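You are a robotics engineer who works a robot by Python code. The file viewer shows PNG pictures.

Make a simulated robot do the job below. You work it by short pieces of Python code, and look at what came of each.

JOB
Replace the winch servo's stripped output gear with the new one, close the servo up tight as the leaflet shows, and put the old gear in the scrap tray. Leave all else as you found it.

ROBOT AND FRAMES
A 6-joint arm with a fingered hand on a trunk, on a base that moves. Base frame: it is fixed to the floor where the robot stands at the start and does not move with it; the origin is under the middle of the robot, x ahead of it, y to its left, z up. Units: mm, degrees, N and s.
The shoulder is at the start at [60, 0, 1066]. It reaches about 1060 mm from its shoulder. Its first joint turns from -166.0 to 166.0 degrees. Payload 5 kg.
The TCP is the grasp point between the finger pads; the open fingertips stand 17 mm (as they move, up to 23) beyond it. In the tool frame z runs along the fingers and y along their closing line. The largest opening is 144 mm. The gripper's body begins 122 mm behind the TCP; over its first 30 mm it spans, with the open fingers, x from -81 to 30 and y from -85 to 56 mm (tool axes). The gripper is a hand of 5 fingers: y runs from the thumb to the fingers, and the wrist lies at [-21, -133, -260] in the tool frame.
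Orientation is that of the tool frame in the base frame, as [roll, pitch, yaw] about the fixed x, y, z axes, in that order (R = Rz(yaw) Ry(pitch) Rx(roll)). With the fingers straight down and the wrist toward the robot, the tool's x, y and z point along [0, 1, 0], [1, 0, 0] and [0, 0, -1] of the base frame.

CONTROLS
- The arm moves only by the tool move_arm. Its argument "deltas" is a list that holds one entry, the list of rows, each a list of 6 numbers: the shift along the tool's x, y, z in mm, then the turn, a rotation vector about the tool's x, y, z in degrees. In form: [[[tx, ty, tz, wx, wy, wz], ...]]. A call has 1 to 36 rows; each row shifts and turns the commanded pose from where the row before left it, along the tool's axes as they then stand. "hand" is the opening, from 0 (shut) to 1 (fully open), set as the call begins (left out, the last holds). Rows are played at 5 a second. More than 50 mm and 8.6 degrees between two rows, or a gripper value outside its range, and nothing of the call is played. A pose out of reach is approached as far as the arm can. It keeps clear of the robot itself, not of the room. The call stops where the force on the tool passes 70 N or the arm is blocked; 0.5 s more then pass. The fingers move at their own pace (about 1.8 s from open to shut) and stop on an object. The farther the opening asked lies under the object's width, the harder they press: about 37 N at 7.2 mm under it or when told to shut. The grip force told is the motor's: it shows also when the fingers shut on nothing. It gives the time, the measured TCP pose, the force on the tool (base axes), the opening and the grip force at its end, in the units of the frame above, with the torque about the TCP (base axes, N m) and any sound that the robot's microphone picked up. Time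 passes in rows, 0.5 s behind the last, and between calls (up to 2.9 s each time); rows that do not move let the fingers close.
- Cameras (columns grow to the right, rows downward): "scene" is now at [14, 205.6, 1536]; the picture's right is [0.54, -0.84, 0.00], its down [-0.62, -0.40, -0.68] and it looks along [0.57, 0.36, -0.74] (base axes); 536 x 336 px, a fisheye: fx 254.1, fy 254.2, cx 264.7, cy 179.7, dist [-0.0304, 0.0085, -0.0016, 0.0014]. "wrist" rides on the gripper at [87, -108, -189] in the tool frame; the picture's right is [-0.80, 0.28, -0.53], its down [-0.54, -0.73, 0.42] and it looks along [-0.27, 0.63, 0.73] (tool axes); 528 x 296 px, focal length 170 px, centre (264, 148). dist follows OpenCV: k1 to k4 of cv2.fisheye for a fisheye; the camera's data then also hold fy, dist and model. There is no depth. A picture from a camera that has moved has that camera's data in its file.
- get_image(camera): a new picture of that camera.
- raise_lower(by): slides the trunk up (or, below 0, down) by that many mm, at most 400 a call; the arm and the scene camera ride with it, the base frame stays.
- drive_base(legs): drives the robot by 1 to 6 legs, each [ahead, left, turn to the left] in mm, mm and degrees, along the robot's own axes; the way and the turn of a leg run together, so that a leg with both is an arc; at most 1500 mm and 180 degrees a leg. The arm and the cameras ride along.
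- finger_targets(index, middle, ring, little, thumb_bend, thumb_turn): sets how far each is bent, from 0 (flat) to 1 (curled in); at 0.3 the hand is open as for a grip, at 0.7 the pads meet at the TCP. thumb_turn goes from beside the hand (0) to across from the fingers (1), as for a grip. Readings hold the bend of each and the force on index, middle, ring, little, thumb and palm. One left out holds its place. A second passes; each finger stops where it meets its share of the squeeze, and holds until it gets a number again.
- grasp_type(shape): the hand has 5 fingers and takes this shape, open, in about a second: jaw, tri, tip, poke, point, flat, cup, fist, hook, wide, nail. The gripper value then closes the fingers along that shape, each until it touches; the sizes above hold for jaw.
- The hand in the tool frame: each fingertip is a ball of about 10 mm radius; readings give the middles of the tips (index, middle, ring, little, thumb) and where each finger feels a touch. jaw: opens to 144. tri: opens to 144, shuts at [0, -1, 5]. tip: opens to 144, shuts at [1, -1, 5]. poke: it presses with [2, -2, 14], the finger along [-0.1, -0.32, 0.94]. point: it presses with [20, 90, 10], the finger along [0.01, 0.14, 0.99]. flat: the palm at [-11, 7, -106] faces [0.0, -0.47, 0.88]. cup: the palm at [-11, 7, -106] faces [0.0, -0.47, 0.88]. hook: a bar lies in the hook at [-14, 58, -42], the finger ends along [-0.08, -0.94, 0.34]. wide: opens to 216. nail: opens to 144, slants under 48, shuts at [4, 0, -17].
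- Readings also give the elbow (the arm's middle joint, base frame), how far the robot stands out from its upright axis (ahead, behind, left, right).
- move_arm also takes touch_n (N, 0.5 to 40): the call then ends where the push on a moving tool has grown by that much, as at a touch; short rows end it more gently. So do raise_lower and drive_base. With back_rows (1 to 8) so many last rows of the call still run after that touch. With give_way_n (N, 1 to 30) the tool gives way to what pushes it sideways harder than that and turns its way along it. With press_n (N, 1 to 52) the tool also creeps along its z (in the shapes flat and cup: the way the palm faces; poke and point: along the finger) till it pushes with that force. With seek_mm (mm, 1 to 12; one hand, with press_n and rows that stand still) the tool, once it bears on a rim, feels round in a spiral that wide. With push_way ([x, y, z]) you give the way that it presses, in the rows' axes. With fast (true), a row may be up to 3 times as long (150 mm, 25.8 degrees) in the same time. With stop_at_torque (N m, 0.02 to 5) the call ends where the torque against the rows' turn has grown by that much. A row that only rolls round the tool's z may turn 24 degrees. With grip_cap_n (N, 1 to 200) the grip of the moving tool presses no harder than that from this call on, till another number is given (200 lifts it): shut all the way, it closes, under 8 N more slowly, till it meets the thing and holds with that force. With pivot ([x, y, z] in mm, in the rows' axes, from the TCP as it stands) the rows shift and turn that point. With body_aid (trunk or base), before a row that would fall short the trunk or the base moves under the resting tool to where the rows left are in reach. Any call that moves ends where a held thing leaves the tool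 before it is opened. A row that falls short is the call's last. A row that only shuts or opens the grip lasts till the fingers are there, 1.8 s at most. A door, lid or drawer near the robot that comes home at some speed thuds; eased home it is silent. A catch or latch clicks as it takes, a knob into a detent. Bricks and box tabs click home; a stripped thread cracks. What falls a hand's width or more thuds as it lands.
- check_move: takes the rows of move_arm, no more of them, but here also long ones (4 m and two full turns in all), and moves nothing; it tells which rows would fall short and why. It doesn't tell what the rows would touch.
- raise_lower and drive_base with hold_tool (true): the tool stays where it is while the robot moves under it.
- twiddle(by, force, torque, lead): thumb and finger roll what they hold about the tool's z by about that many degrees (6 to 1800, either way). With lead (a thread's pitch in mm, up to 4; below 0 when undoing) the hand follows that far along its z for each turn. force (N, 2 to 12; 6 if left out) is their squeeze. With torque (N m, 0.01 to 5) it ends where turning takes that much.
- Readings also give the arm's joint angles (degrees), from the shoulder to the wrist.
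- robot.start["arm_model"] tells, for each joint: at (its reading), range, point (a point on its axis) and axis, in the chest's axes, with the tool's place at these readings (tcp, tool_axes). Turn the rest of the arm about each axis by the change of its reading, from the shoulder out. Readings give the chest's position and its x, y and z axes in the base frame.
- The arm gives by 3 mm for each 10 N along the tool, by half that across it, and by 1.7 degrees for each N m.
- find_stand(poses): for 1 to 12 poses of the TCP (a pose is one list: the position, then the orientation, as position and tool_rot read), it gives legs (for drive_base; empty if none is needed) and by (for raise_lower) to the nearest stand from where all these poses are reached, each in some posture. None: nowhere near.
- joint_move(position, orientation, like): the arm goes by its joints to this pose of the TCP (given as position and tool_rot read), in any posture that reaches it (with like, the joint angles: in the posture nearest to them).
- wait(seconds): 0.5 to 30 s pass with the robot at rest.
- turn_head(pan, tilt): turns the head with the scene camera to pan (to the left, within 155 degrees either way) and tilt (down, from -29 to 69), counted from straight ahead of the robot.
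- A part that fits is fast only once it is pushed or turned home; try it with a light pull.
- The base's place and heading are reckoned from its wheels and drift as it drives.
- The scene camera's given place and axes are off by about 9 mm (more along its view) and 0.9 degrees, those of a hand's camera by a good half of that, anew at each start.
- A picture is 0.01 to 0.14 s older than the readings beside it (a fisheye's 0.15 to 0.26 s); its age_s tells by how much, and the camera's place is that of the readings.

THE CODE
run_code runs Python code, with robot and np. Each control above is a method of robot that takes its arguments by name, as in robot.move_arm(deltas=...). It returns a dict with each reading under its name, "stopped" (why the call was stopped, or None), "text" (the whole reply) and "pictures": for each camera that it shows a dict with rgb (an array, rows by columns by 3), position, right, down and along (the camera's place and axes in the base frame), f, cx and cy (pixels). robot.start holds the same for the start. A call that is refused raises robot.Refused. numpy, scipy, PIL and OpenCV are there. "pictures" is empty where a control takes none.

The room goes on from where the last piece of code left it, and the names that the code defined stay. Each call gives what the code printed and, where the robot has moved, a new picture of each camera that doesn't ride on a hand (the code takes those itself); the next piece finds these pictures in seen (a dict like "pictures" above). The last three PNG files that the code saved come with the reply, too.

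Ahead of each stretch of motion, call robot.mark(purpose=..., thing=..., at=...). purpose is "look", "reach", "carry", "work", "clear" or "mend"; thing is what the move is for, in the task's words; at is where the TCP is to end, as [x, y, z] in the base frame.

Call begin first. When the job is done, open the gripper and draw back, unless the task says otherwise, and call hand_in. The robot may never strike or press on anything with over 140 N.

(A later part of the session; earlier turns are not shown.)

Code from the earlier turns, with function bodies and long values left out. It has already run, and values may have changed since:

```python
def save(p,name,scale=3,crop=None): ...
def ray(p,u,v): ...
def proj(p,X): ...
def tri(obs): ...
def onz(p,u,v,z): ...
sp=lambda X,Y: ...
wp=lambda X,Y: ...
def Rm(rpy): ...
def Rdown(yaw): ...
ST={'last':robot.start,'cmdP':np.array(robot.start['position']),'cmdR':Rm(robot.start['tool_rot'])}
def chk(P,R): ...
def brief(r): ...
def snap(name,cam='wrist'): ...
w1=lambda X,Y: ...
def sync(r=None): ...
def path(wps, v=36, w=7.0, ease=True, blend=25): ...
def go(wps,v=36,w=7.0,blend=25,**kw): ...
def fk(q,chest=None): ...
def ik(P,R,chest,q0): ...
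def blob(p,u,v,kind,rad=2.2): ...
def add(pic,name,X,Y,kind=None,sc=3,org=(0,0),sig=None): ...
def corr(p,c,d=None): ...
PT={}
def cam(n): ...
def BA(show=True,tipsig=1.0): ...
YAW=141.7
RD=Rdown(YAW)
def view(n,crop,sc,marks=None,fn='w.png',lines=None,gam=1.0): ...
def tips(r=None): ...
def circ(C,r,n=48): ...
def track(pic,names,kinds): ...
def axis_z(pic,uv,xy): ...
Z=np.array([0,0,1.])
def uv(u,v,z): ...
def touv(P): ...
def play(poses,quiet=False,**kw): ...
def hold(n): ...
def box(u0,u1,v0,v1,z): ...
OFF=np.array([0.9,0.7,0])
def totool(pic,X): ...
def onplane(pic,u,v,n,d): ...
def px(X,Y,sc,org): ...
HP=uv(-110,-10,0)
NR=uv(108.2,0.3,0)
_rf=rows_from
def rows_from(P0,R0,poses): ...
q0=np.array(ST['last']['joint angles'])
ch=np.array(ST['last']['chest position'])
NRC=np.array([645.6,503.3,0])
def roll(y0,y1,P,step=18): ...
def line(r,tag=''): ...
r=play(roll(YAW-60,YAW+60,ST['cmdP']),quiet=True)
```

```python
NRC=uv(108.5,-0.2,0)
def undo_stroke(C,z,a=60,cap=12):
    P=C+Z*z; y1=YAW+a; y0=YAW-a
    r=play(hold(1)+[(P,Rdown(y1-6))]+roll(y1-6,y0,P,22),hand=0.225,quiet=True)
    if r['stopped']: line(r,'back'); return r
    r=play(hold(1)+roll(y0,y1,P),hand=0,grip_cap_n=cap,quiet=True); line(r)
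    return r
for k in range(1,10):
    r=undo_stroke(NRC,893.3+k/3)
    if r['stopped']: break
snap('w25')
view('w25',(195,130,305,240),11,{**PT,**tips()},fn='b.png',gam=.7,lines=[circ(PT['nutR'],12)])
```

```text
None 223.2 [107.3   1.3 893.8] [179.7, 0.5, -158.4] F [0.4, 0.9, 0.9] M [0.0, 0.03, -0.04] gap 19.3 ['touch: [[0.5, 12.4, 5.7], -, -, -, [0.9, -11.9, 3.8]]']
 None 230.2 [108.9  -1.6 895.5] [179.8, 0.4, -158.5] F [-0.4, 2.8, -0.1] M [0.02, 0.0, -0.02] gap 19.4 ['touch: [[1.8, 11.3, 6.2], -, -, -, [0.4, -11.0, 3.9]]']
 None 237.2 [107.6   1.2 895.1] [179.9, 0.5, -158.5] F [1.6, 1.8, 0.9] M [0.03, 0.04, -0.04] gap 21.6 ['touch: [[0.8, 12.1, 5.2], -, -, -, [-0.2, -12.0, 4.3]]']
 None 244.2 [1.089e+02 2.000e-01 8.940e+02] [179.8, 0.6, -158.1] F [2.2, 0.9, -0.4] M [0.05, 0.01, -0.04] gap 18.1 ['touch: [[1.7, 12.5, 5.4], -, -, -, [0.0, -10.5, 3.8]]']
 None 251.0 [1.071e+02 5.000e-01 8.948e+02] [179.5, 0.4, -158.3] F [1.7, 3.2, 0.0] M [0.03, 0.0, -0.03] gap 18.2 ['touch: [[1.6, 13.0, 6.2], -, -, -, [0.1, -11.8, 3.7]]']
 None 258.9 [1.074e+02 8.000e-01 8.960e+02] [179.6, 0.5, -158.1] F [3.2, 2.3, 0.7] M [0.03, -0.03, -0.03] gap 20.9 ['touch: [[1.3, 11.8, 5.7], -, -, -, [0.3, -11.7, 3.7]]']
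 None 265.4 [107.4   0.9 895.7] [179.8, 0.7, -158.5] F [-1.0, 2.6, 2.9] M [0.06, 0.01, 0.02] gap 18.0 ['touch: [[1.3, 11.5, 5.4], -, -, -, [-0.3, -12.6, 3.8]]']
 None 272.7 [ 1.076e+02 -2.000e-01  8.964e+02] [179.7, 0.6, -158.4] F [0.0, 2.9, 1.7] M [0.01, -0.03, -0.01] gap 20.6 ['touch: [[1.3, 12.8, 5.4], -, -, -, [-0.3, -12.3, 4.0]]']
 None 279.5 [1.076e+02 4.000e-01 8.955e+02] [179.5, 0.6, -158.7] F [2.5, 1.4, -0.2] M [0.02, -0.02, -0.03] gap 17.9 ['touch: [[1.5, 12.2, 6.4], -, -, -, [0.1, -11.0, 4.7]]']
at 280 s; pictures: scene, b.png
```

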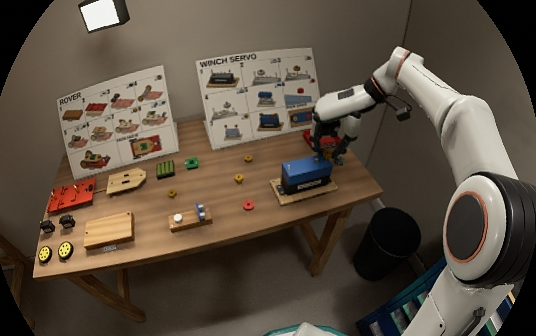

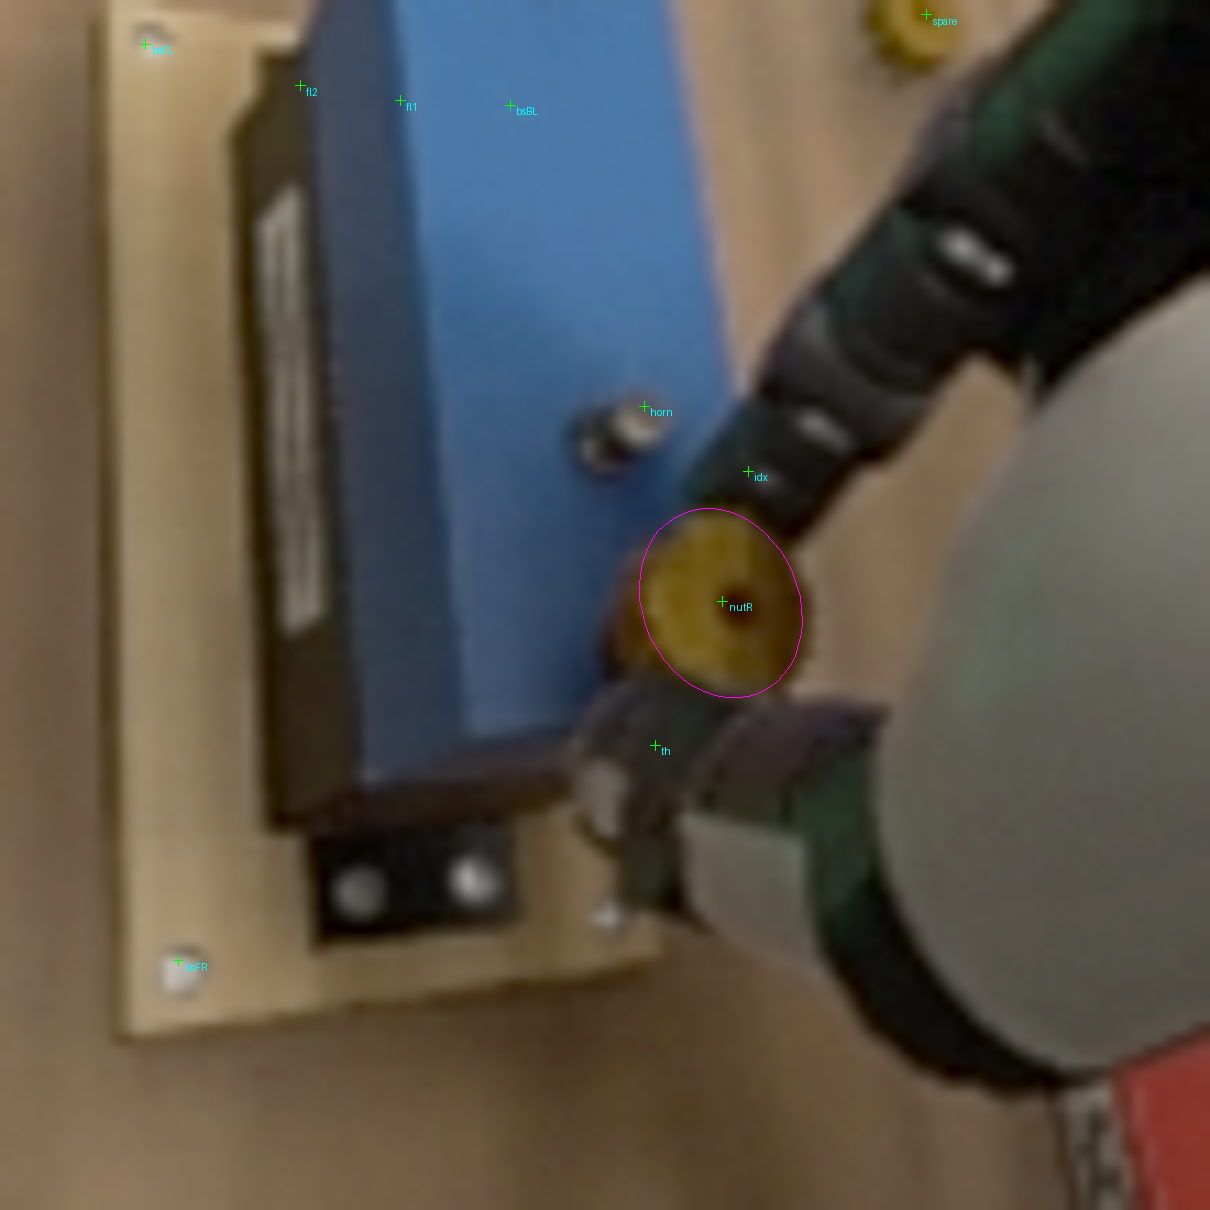

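```python
for k in range(10,13):
    r=undo_stroke(NRC,893.3+k/3)
    if r['stopped']: break
P=ST['cmdP'].copy(); R=ST['cmdR'].copy()
r=play([(P+Z*z,R) for z in (1,2,3,4,6,8,11,15,20,24)],touch_n=4,quiet=True); line(r)
snap('w26')
view('w26',(195,130,305,240),11,{**PT,**tips()},fn='b.png',gam=.7,lines=[circ(PT['nutR'],12)])
```

```text
None 286.5 [108.3   1.2 897.2] [179.8, 0.4, -158.5] F [1.2, 4.5, -0.1] M [0.04, 0.0, -0.02] gap 19.0 ['touch: [[0.8, 12.1, 5.8], -, -, -, [-0.2, -12.1, 3.6]]']
 None 293.4 [ 1.078e+02 -3.000e-01  8.971e+02] [179.5, 0.6, -158.6] F [1.2, -0.3, 1.7] M [0.02, -0.02, -0.03] gap 18.4 ['touch: [[0.8, 12.1, 6.4], -, -, -, [0.0, -12.0, 3.6]]']
 None 300.2 [108.3  -1.  896.8] [179.7, 0.4, -158.5] F [-1.4, 0.6, -0.1] M [0.03, 0.04, -0.01] gap 19.6 ['touch: [[1.7, 12.9, 6.2], -, -, -, [-0.7, -12.1, 3.7]]']
 None 302.6 [108.   -0.  921.3] [179.7, 0.2, -158.6] F [-0.3, 0.0, -0.8] M [-0.01, 0.04, 0.01] gap 19.6 ['touch: [[0.5, 10.8, 5.7], -, -, -, [-0.3, -13.4, 3.9]]']
at 303 s; pictures: scene, b.png
```

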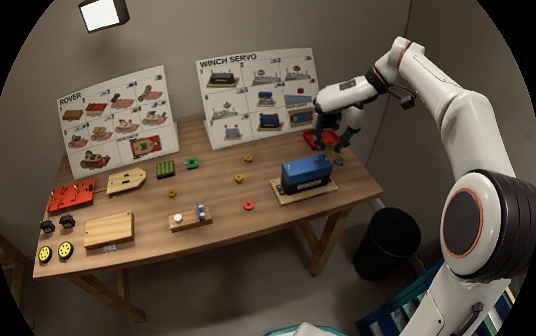

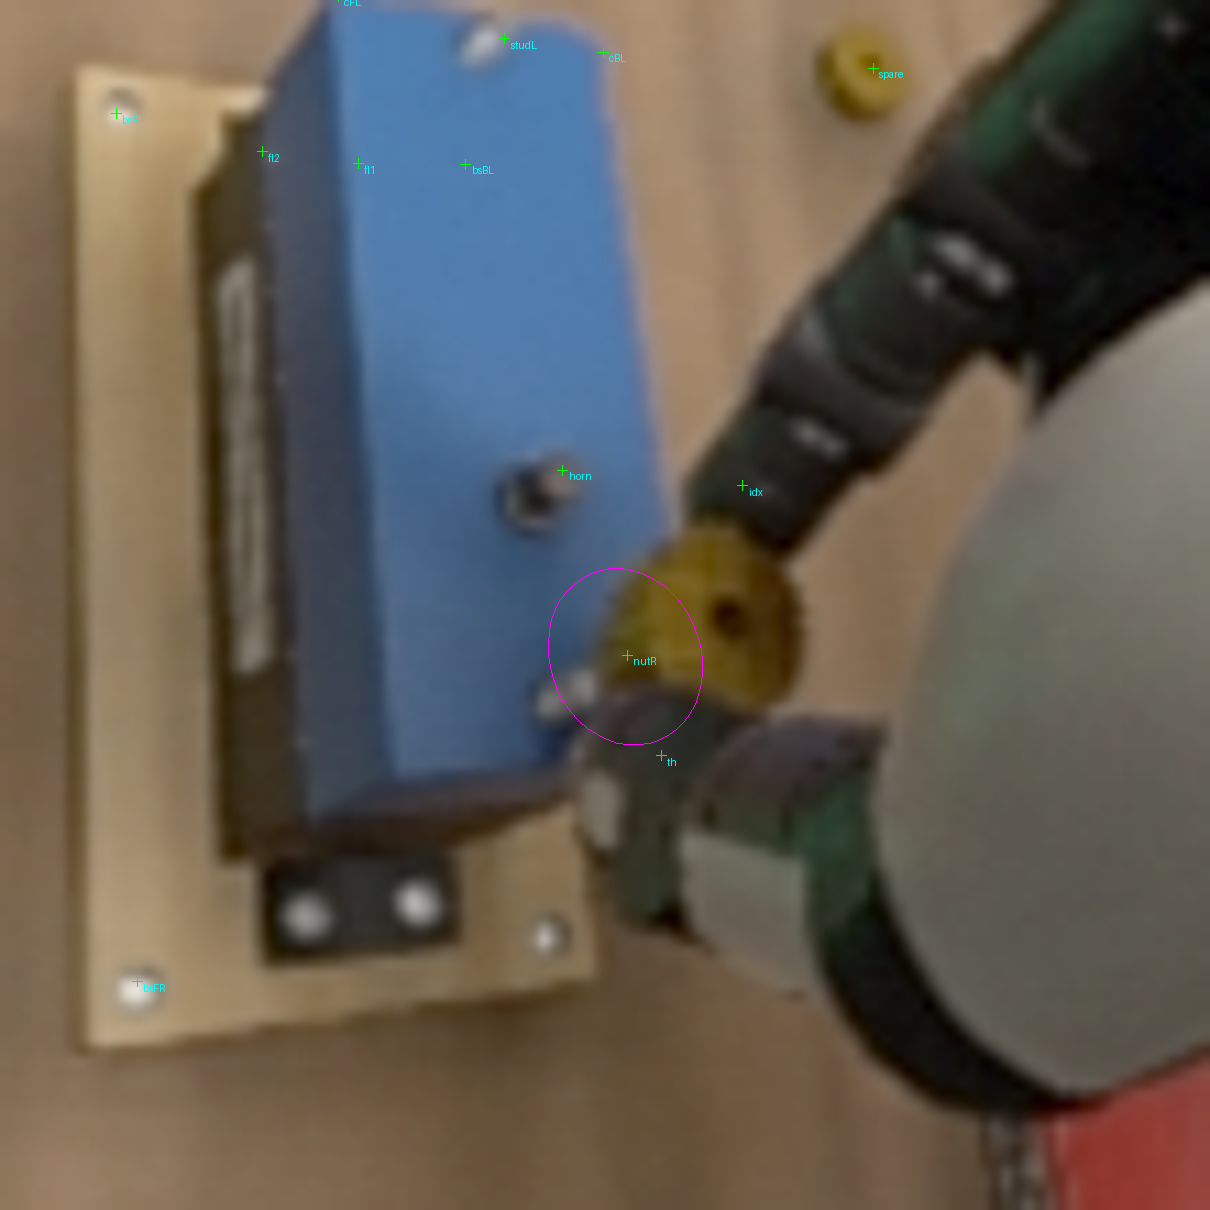

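```python
print('edge',[touv(onplane('s3',*px(X,Y,6,(140,140)),Z,780)) for X,Y in [(1458,305),(1240,30),(0,712)]])
print('tray',[touv(onplane('s23',*px(X,Y,10,(225,125)),Z,800)) for X,Y in [(790,70),(885,215),(1145,140),(1030,15)]])
N2=uv(188,-30,0)
robot.mark(purpose='carry',thing='right thumb nut',at=(N2+Z*802).round().tolist())
r=go([(uv(180,-26,922),Rdown(165)),(N2+Z*870,RD),(N2+Z*815,RD)],w=8.0,quiet=True); line(r)
snap('w27')
r=go([(N2+Z*795,RD)],v=2.5,touch_n=2.5)
snap('w28')
view('w28',(195,100,305,240),9,{**PT,**tips()},fn='b.png',gam=.7)
view('w26',(0,0,528,296),3,{**PT},fn='a.png',gam=.7)
```

```text
edge [array([284.4, -90.5, 780. ]), array([284.5, 134. , 780. ]), array([-417.5,  -99.1,  780. ])]
tray [array([152.6, 218.9, 800. ]), array([148.8, 136.7, 800. ]), array([258. , 149.3, 800. ]), array([255.1, 227.7, 800. ])]
 None 305.3 [188.1 -29.6 815.4] [-179.9, -0.3, 141.4] F [0.3, -0.1, 0.3] M [0.0, 0.01, 0.02] gap 19.6 ['touch: [[0.4, 11.2, 6.3], -, -, -, [-0.2, -13.2, 4.7]]']
{'stopped': "stopped in row 8: the force on the tool changed by as much as was asked; the commanded pose now lies on the row's line, as far along as the tool got", 'time_s': 307.3, 'position': [686.4, 429.4, 804.3], 'tool_rot': [-179.9, -0.3, 141.4], 'wrist_force': [0.3, 0.2, 2.2], 'moment': [0.01, 0.02, -0.01], 'finger_gap': 17.9, 'grip_force': 12.1, 'finger forces': [10.9, 0.1, 0.0, 0.0, 11.1, 0.0]}
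   ['touch: [[1.1, 11.6, 5.5], -, -, -, [-0.5, -12.6, 4.8]]', "joints allow a turn about the tool's z of: [20.0, -90.0]", "stopped in row 8: the force on the tool changed by as much as was asked; the commanded pose now lies on the row's line, as far along as the tool got"]
   cmd [687.4 429.  804.3] tips [1.0, 17.7, 5.7] [-0.7, -21.7, 3.9]
at 307 s; pictures: scene, b.png, a.png
```

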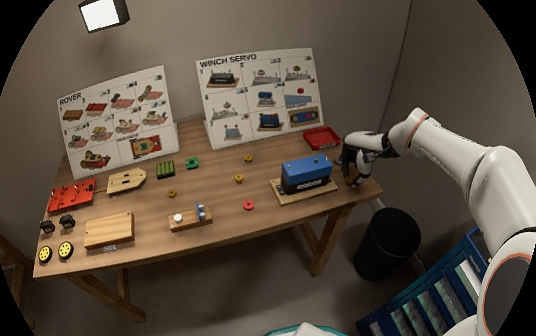

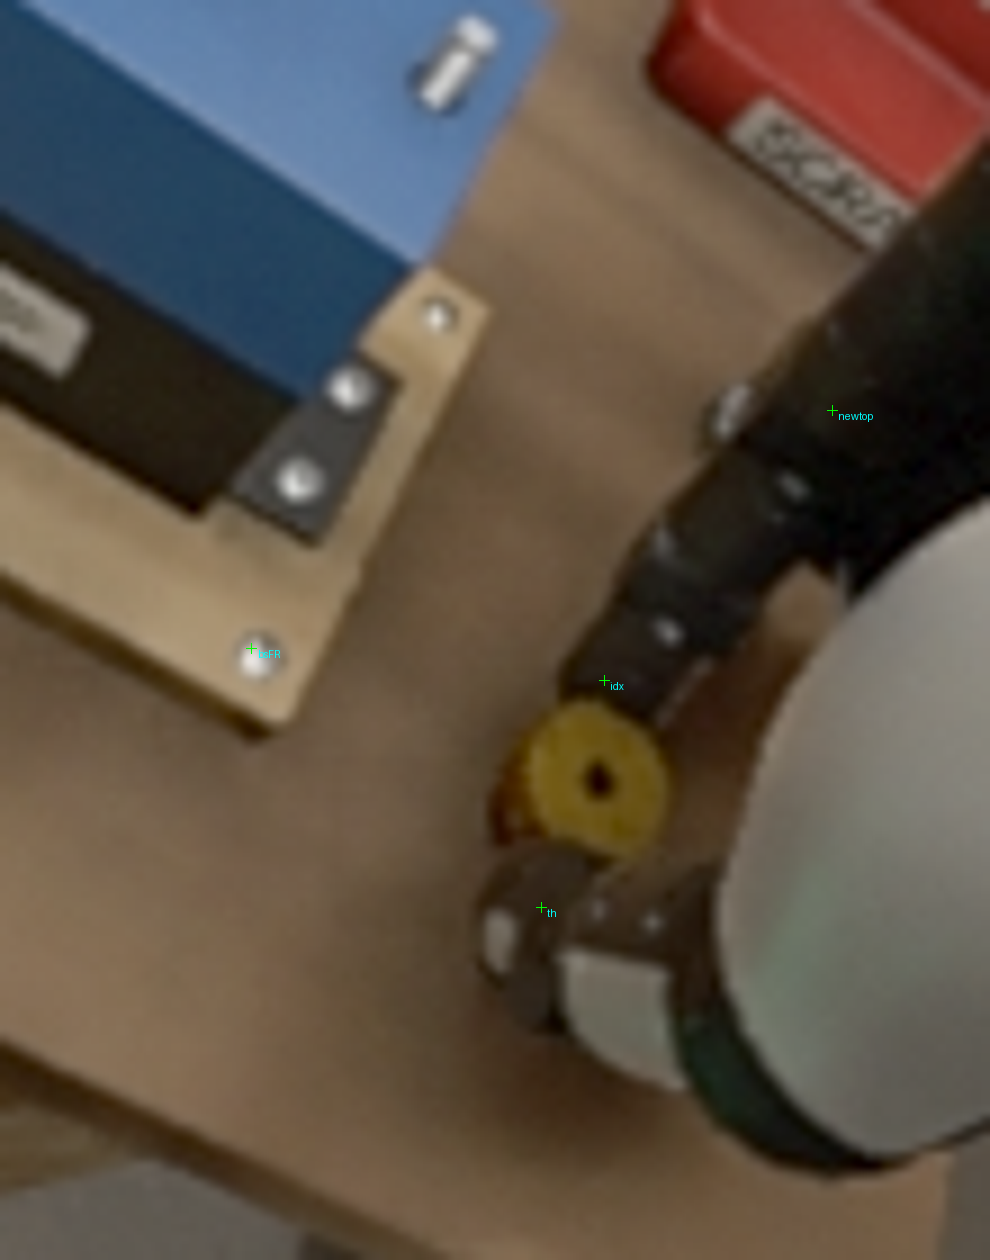

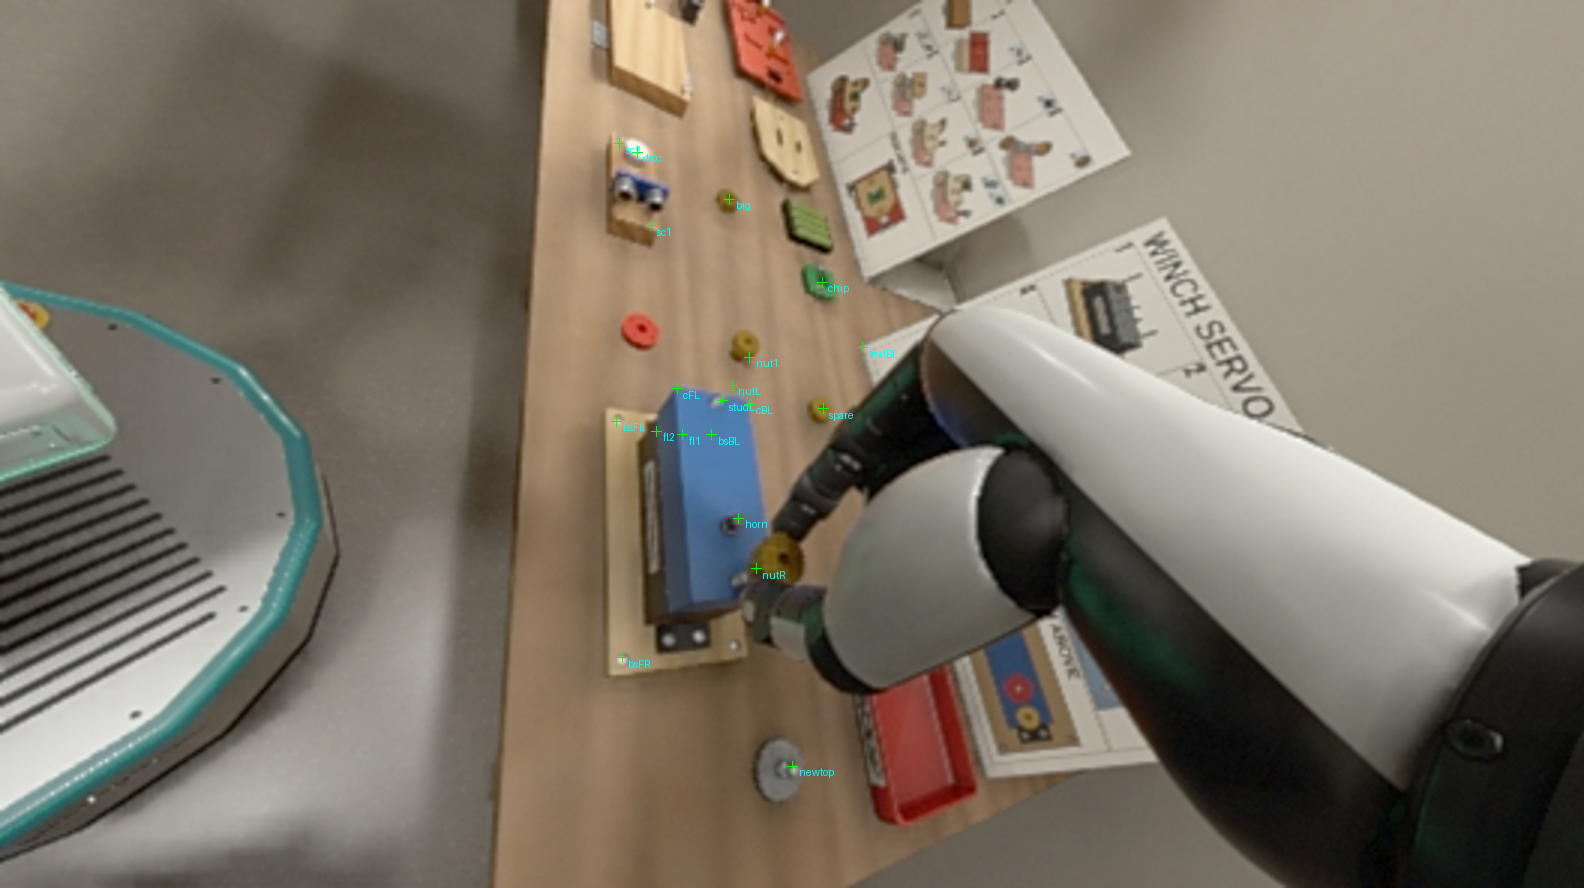

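```python
NUT2=dict(meas=np.array([686.4,429.4,804.3]),cmd=ST['cmdP'].copy())
robot.mark(purpose='clear',thing='right thumb nut',at=(N2+Z*840).round().tolist())
r=play(hold(2)+path([(N2+Z*840,RD)],v=22),hand=0.33,quiet=True); line(r)
snap('w29')
CV=uv(54,0,0)
robot.mark(purpose='reach',thing='servo cover',at=(CV+Z*862).round().tolist())
r=go([(uv(175,-26,925),RD),(CV+OFF+Z*925,RD)],hand=0.6,quiet=True); line(r)
r=robot.grasp_type(shape='tri'); ST['last']=r; print(r['fingertips'])
snap('w30'); snap('s30','scene')
view('w29',(195,100,305,240),9,{**PT,**tips()},fn='b.png',gam=.7)
view('w30',(160,110,320,260),8,{**PT},fn='a.png',gam=.7)
```

```text
None 310.1 [186.  -30.4 837.5] [180.0, -0.3, 141.4] F [-0.5, -0.2, 0.2] M [0.0, -0.05, 0.0] gap 46.4 []
 None 312.0 [ 53.    1.6 925.3] [179.9, 0.1, 141.3] F [0.7, 0.2, -0.2] M [-0.03, -0.02, -0.02] gap 86.1 []
[[13.8, 80.8, 5.3], [-12.4, 74.2, 6.5], [-35.1, -9.5, -79.4], [-52.0, -11.8, -87.4], [0.0, -83.4, 3.0]]
at 313 s; pictures: scene, b.png, a.png
```

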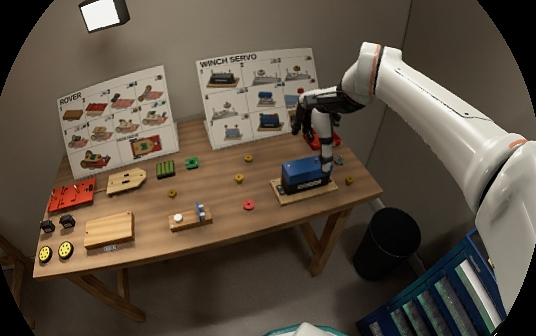

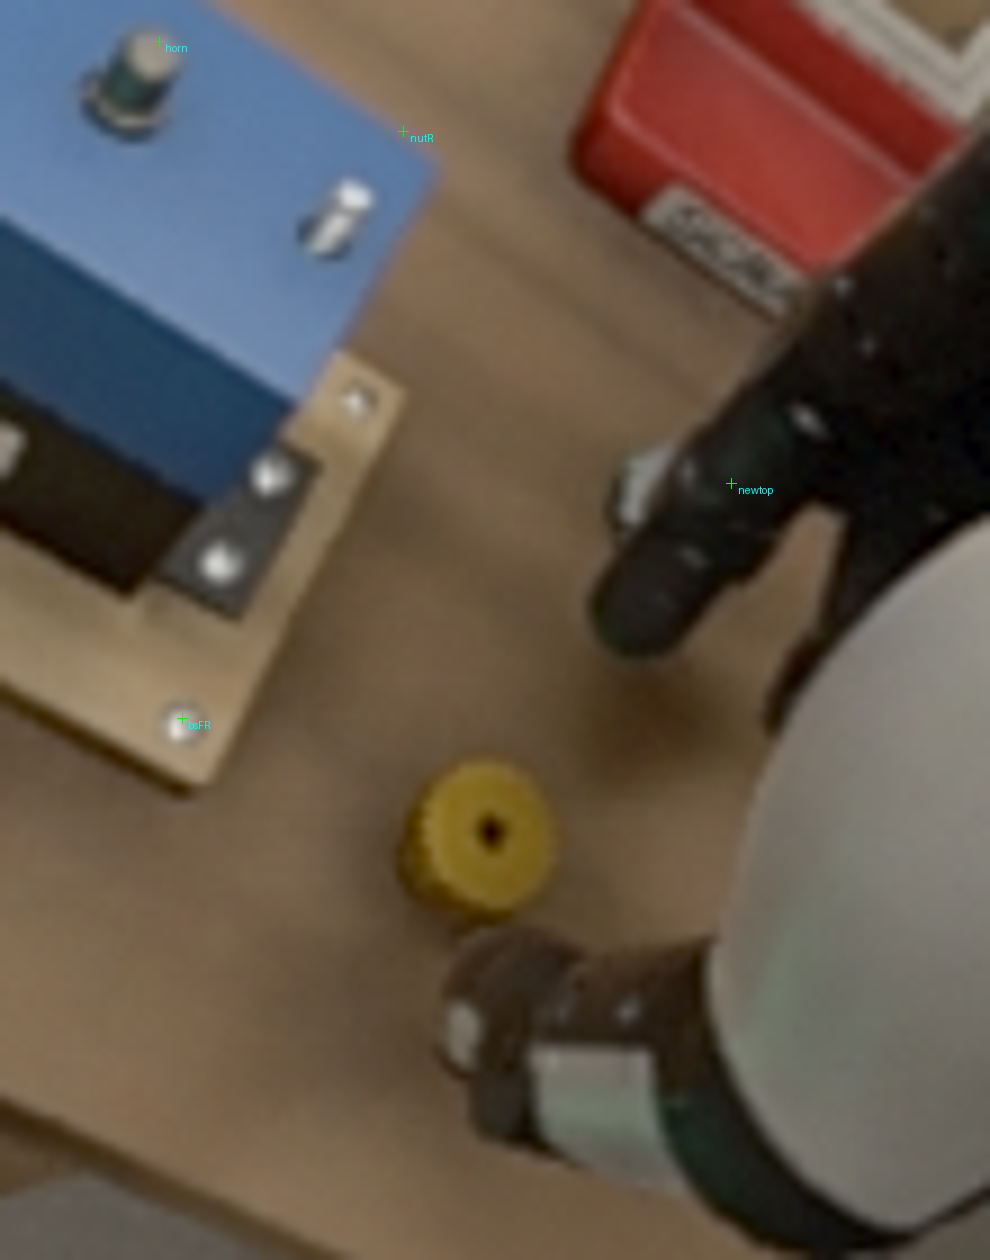

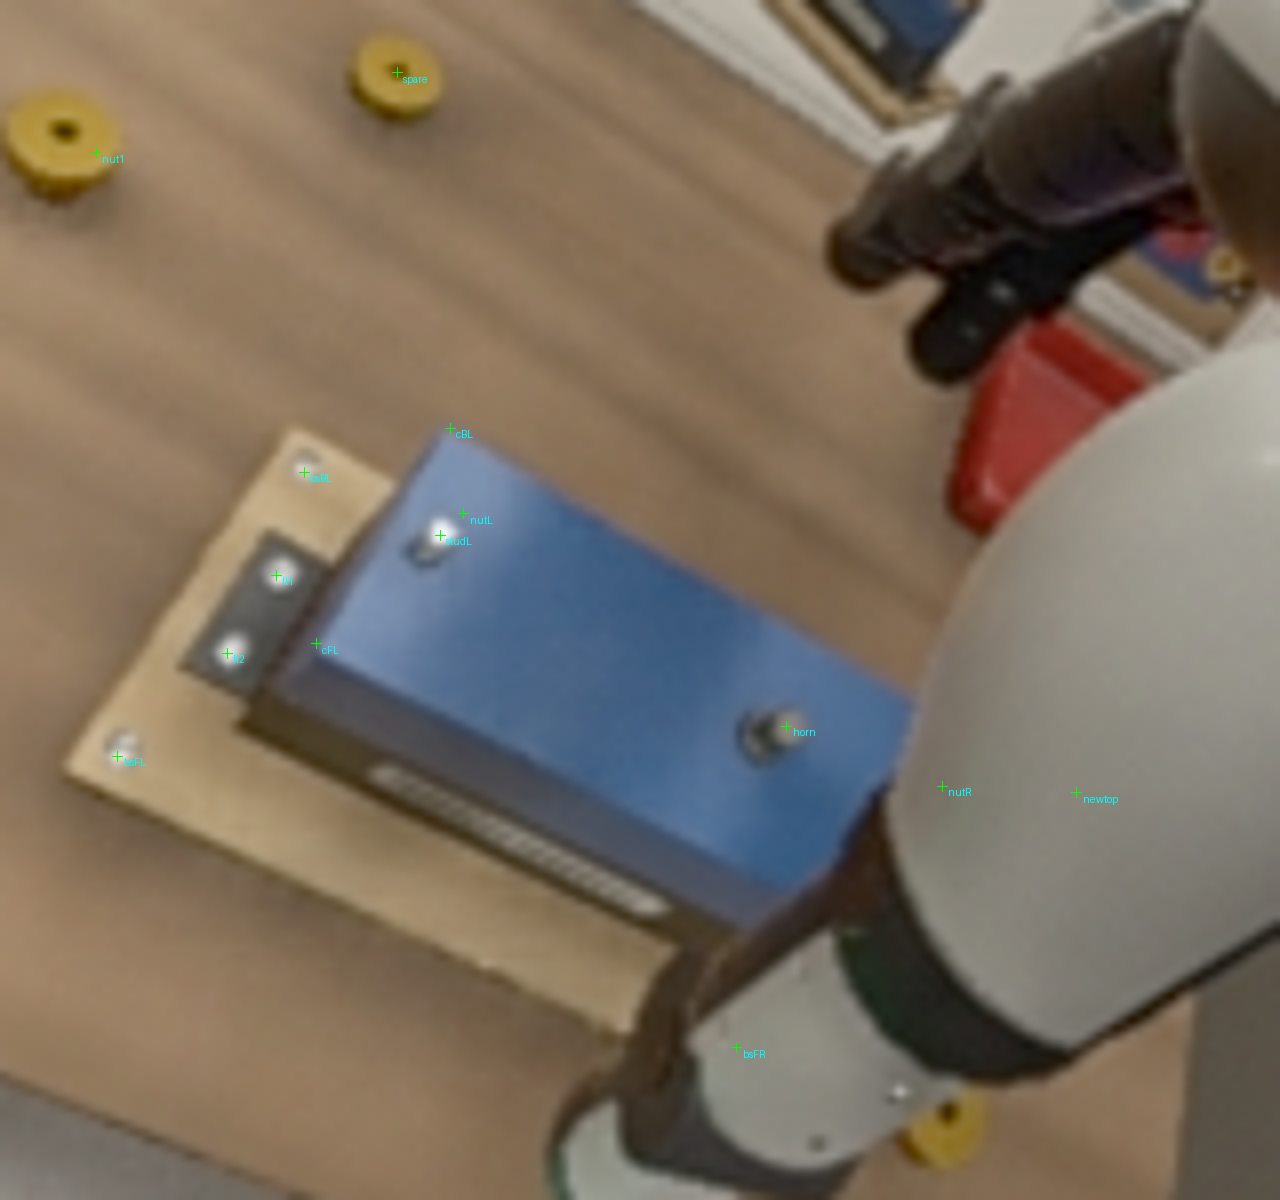

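```python
RC=Rdown(141.3)
CVC=uv(54.8,0,0)
r=go([(CVC+Z*895,RC),(CVC+Z*862,RC)],v=18,hand=0.48,touch_n=6,quiet=True); line(r); print(r['fingertips'])
if not r['stopped']:
    r=play(hold(3),hand=0,grip_cap_n=20); print(r['fingertips'])
    snap('w31')
    view('w31',(160,110,320,260),8,{**PT},fn='a.png',gam=.7)
```

```text
None 317.8 [ 55.3   1.8 860.5] [-179.9, -0.1, 141.1] F [-0.1, -0.1, 0.3] M [-0.01, -0.02, -0.03] gap 68.6 []
[[12.1, 44.4, 5.9], [-13.2, 44.9, 6.4], [-34.7, -9.2, -78.1], [-52.0, -11.8, -87.4], [0.7, -45.2, 3.7]]
{'stopped': None, 'time_s': 319.7, 'position': [603.8, 535.8, 861.3], 'tool_rot': [180.0, 0.0, 141.1], 'wrist_force': [1.0, 2.2, 0.8], 'moment': [0.03, -0.03, -0.02], 'finger_gap': 43.3, 'grip_force': 19.9, 'finger forces': [9.4, 11.6, 0.1, 0.0, 18.7, 0.0]}
   ['mean force: [0.61, 0.92, 0.35]', 'touch: [[12.8, 23.4, 5.8], [-12.5, 22.4, 5.8], -, -, [1.3, -26.8, 3.6]]', "joints allow a turn about the tool's z of: [150.0, -100.0]"]
   cmd [602.8 536.1 862. ] tips [12.8, 31.2, 5.9] [-0.3, -34.5, 4.0]
[[12.8, 31.2, 5.9], [-11.6, 31.4, 6.6], [-35.0, -10.1, -86.8], [-50.6, -8.9, -95.2], [-0.3, -34.5, 4.0]]
at 320 s; pictures: scene, a.png
```

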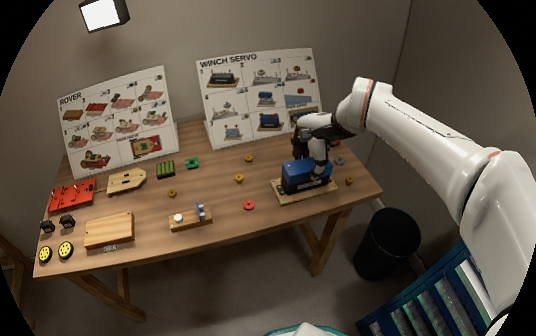

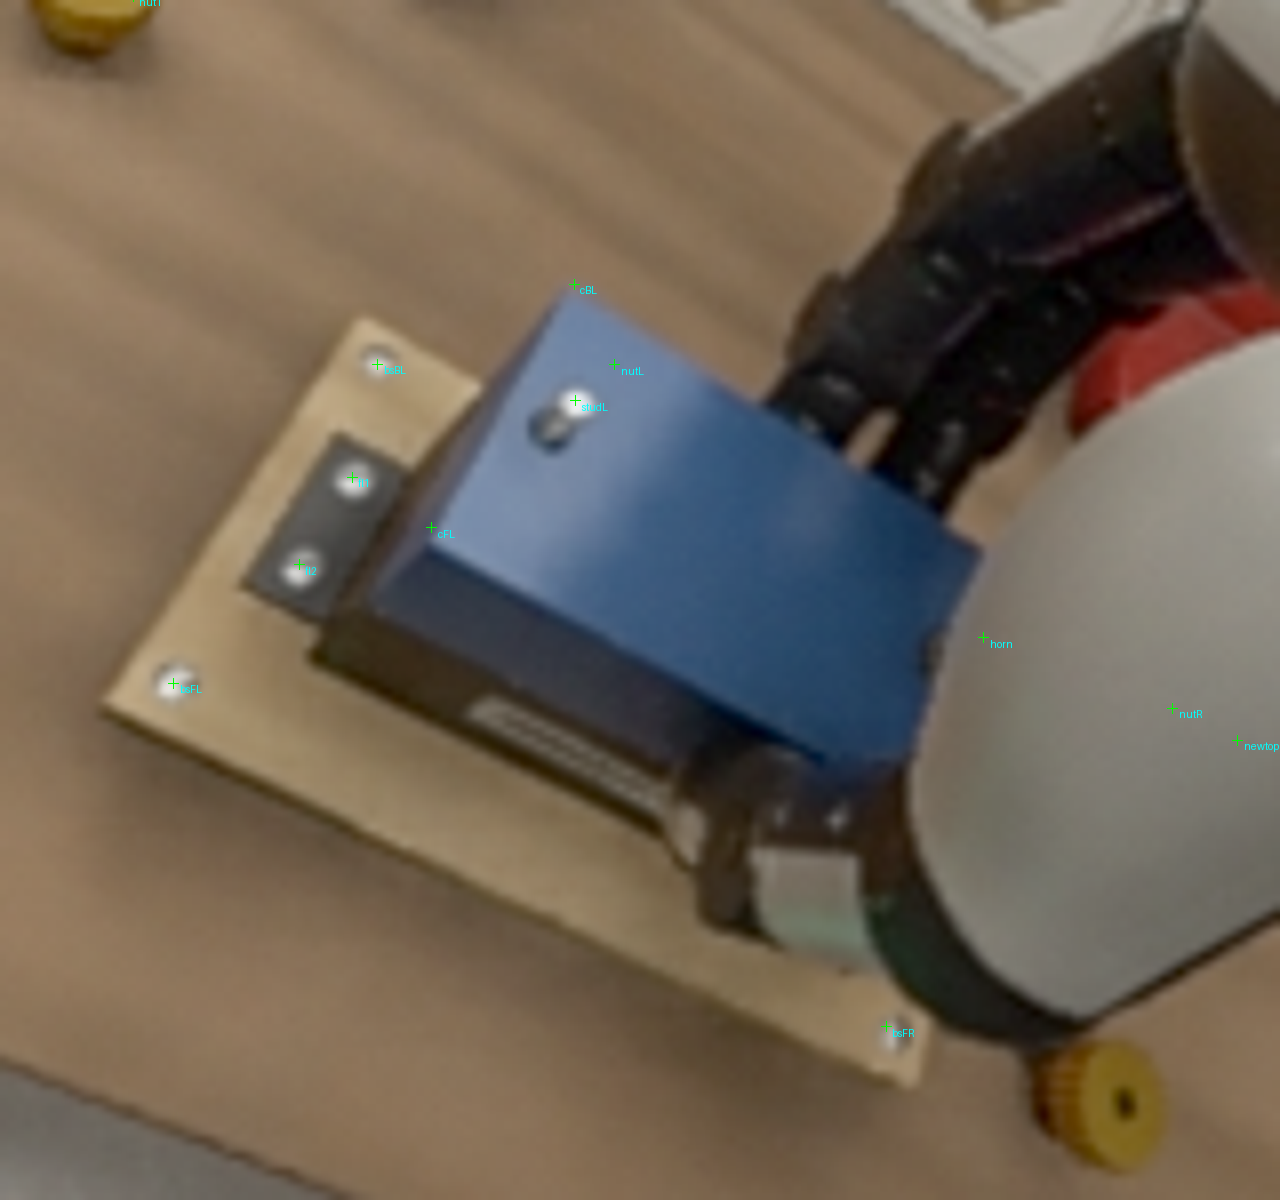

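```python
robot.mark(purpose='carry',thing='servo cover',at=(CV+Z*928).round().tolist())
P=ST['cmdP'].copy(); COV=dict(cmd=P.copy())
r=play([(P+Z*z,RC) for z in (2,5,9,14,19,24,29,34,39,44,49,54,59,64)],touch_n=14)
snap('w32'); snap('s32','scene')
view('w32',(160,110,320,260),8,{**PT},fn='a.png',gam=.7)
view('s32',(265,120,365,210),13,{**PT},fn='s.png',gam=.7)
```

```text
{'stopped': None, 'time_s': 322.9, 'position': [603.1, 536.9, 926.8], 'tool_rot': [180.0, 0.0, 141.1], 'wrist_force': [0.0, 0.4, -1.3], 'moment': [-0.01, 0.02, -0.01], 'finger_gap': 43.2, 'grip_force': 19.9, 'finger forces': [9.0, 10.6, 0.0, 0.0, 19.4, 0.0]}
   ['touch: [[12.9, 23.1, 6.1], [-11.6, 22.4, 6.2], -, -, [0.3, -27.0, 4.1]]', "joints allow a turn about the tool's z of: [130.0, -100.0]"]
   cmd [602.8 536.1 926. ] tips [12.7, 29.4, 6.1] [-0.3, -34.5, 4.0]
at 323 s; pictures: scene, a.png, s.png
```

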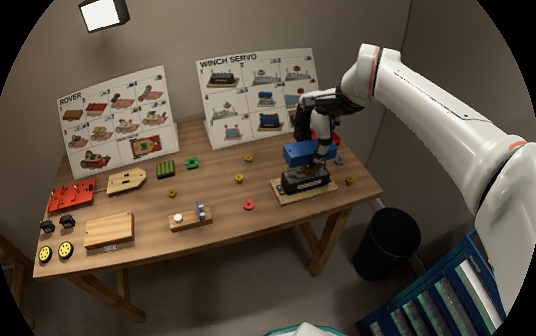

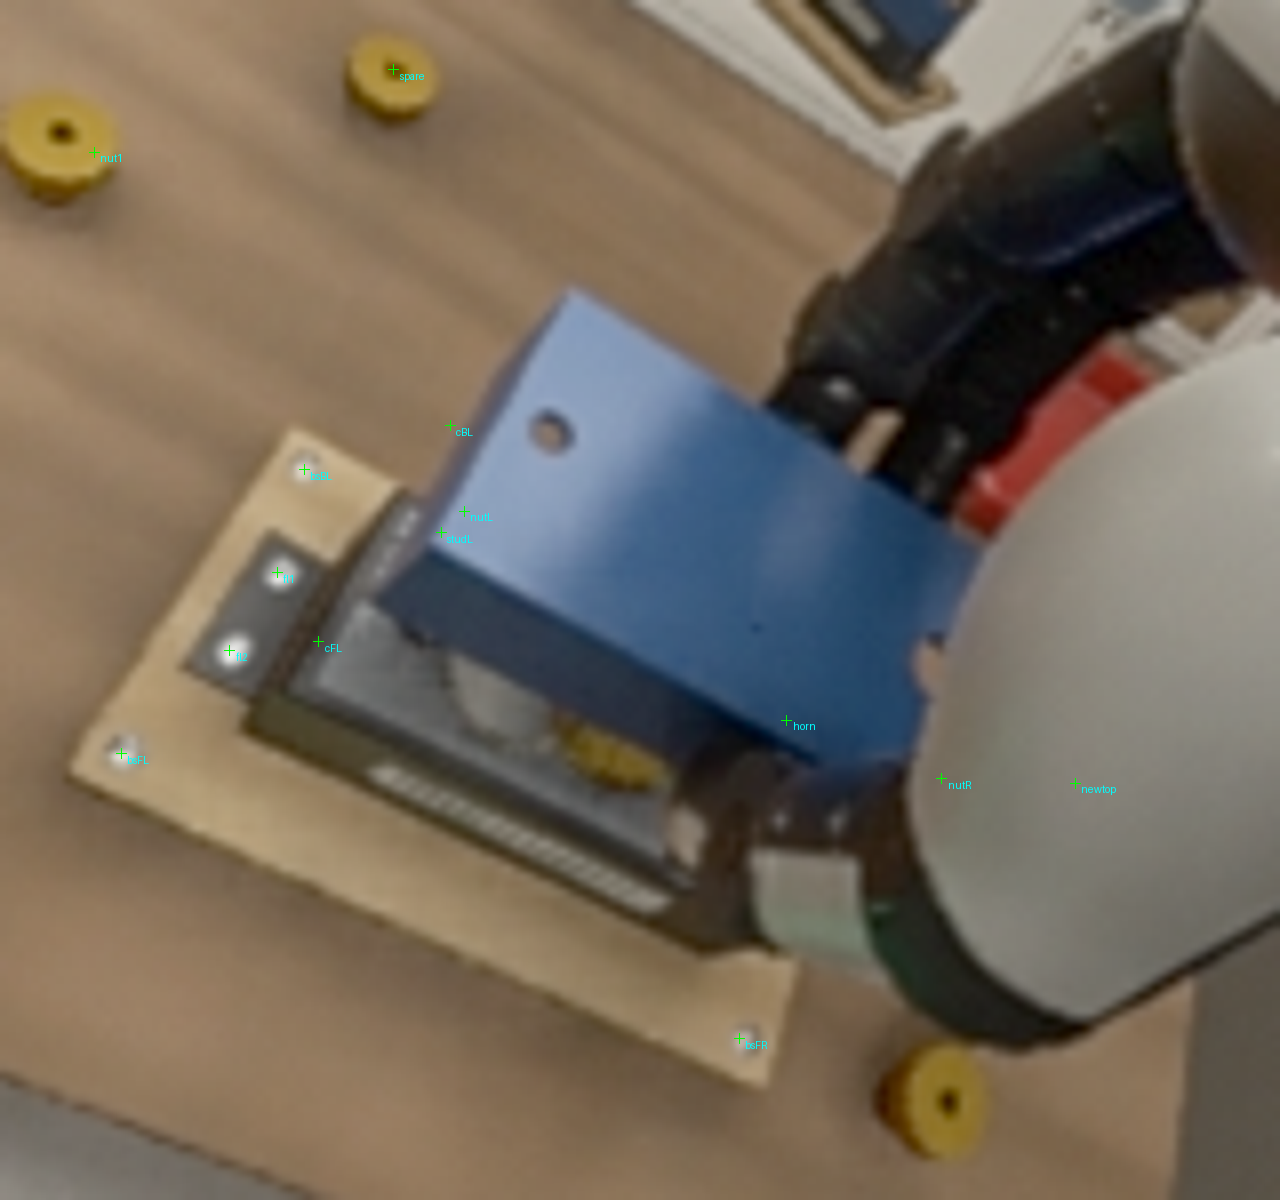

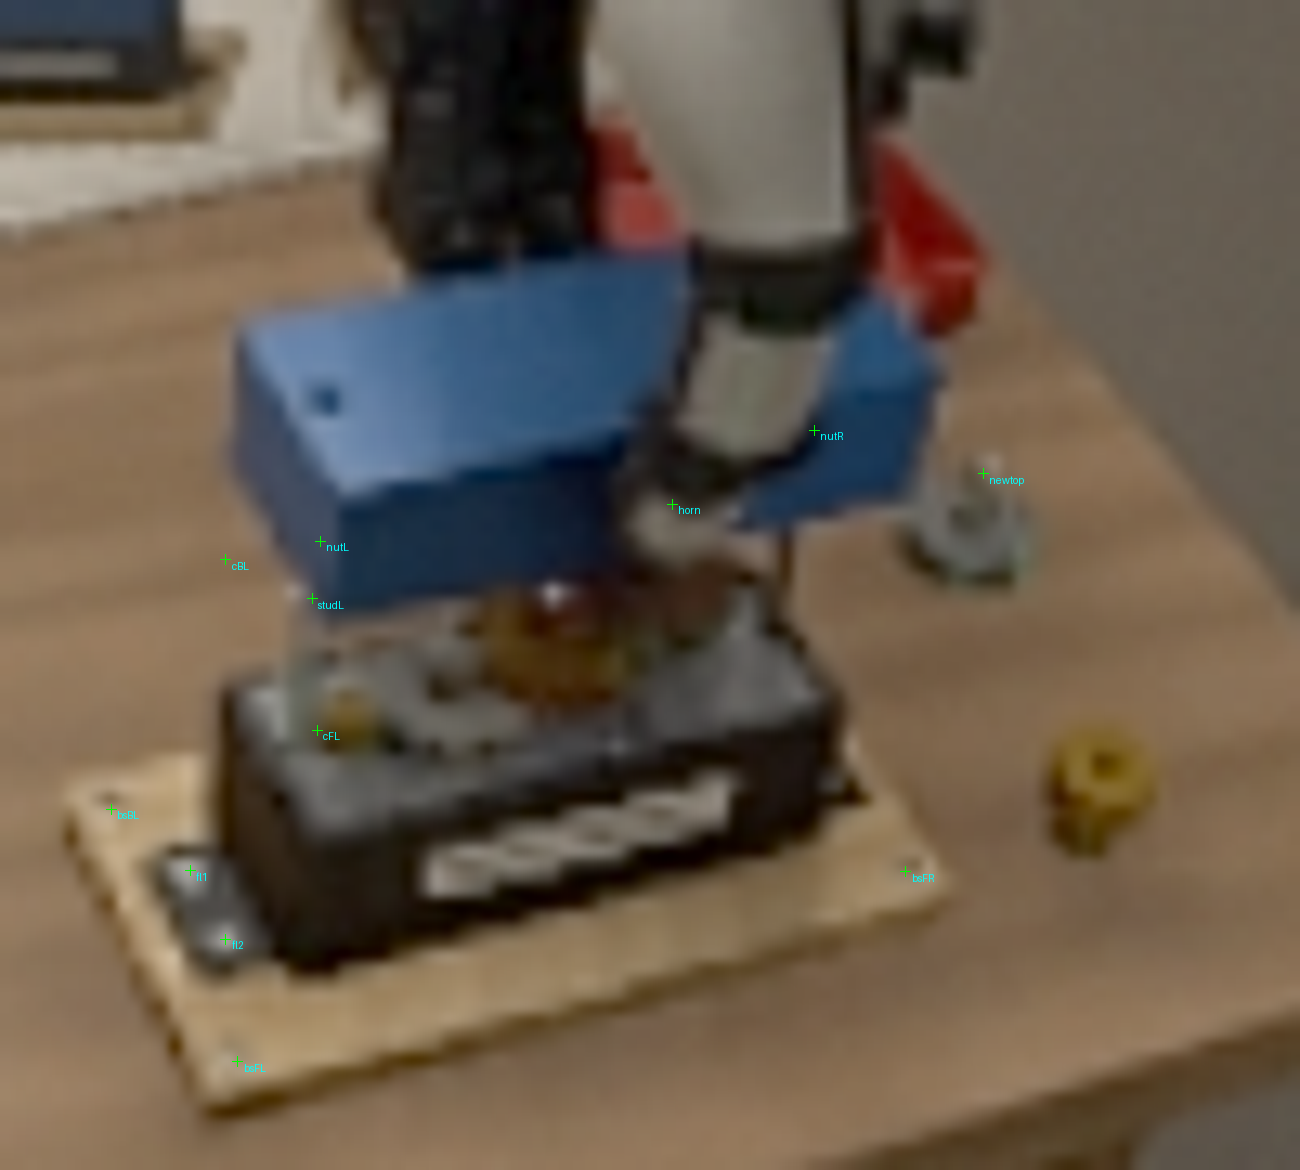

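```python
CP=uv(45,122,0)
robot.mark(purpose='carry',thing='servo cover',at=(CP+Z*807).round().tolist())
r=go([(uv(46,112,926),RC),(CP+Z*880,RC),(CP+Z*822,RC)],v=30,quiet=True); line(r)
snap('w33')
r=go([(CP+Z*798,RC)],v=2.5,touch_n=3)
snap('w34'); snap('s34','scene')
view('w34',(140,110,320,296),7,{**PT},fn='a.png',gam=.7)
view('s34',(255,110,365,210),12,{},fn='s.png',gam=.7)
```

```text
None 325.2 [ 44.5 122.8 821.1] [-179.9, -0.1, 141.1] F [0.2, 0.2, -0.9] M [-0.01, -0.02, 0.04] gap 43.2 ['touch: [[13.3, 22.8, 5.9], [-12.2, 23.2, 6.5], -, -, [1.2, -26.6, 4.3]]']
{'stopped': "stopped in row 10: the force on the tool changed by as much as was asked; the commanded pose now lies on the row's line, as far along as the tool got", 'time_s': 327.8, 'position': [673.0, 637.4, 805.2], 'tool_rot': [-179.9, -0.1, 141.1], 'wrist_force': [-0.4, -0.2, 0.6], 'moment': [0.0, -0.02, -0.02], 'finger_gap': 43.2, 'grip_force': 20.0, 'finger forces': [8.3, 12.3, 0.1, 0.0, 20.7, 0.1]}
   ['touch: [[12.2, 22.3, 4.9], [-11.8, 21.7, 5.4], -, -, [-0.3, -28.1, 4.2]]', "joints allow a turn about the tool's z of: [120.0, -90.0]", "stopped in row 10: the force on the tool changed by as much as was asked; the commanded pose now lies on the row's line, as far along as the tool got"]
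   cmd [671.9 637.1 805.2] tips [11.2, 29.1, 4.3] [0.2, -36.2, 4.3]
at 328 s; pictures: scene, a.png, s.png
```

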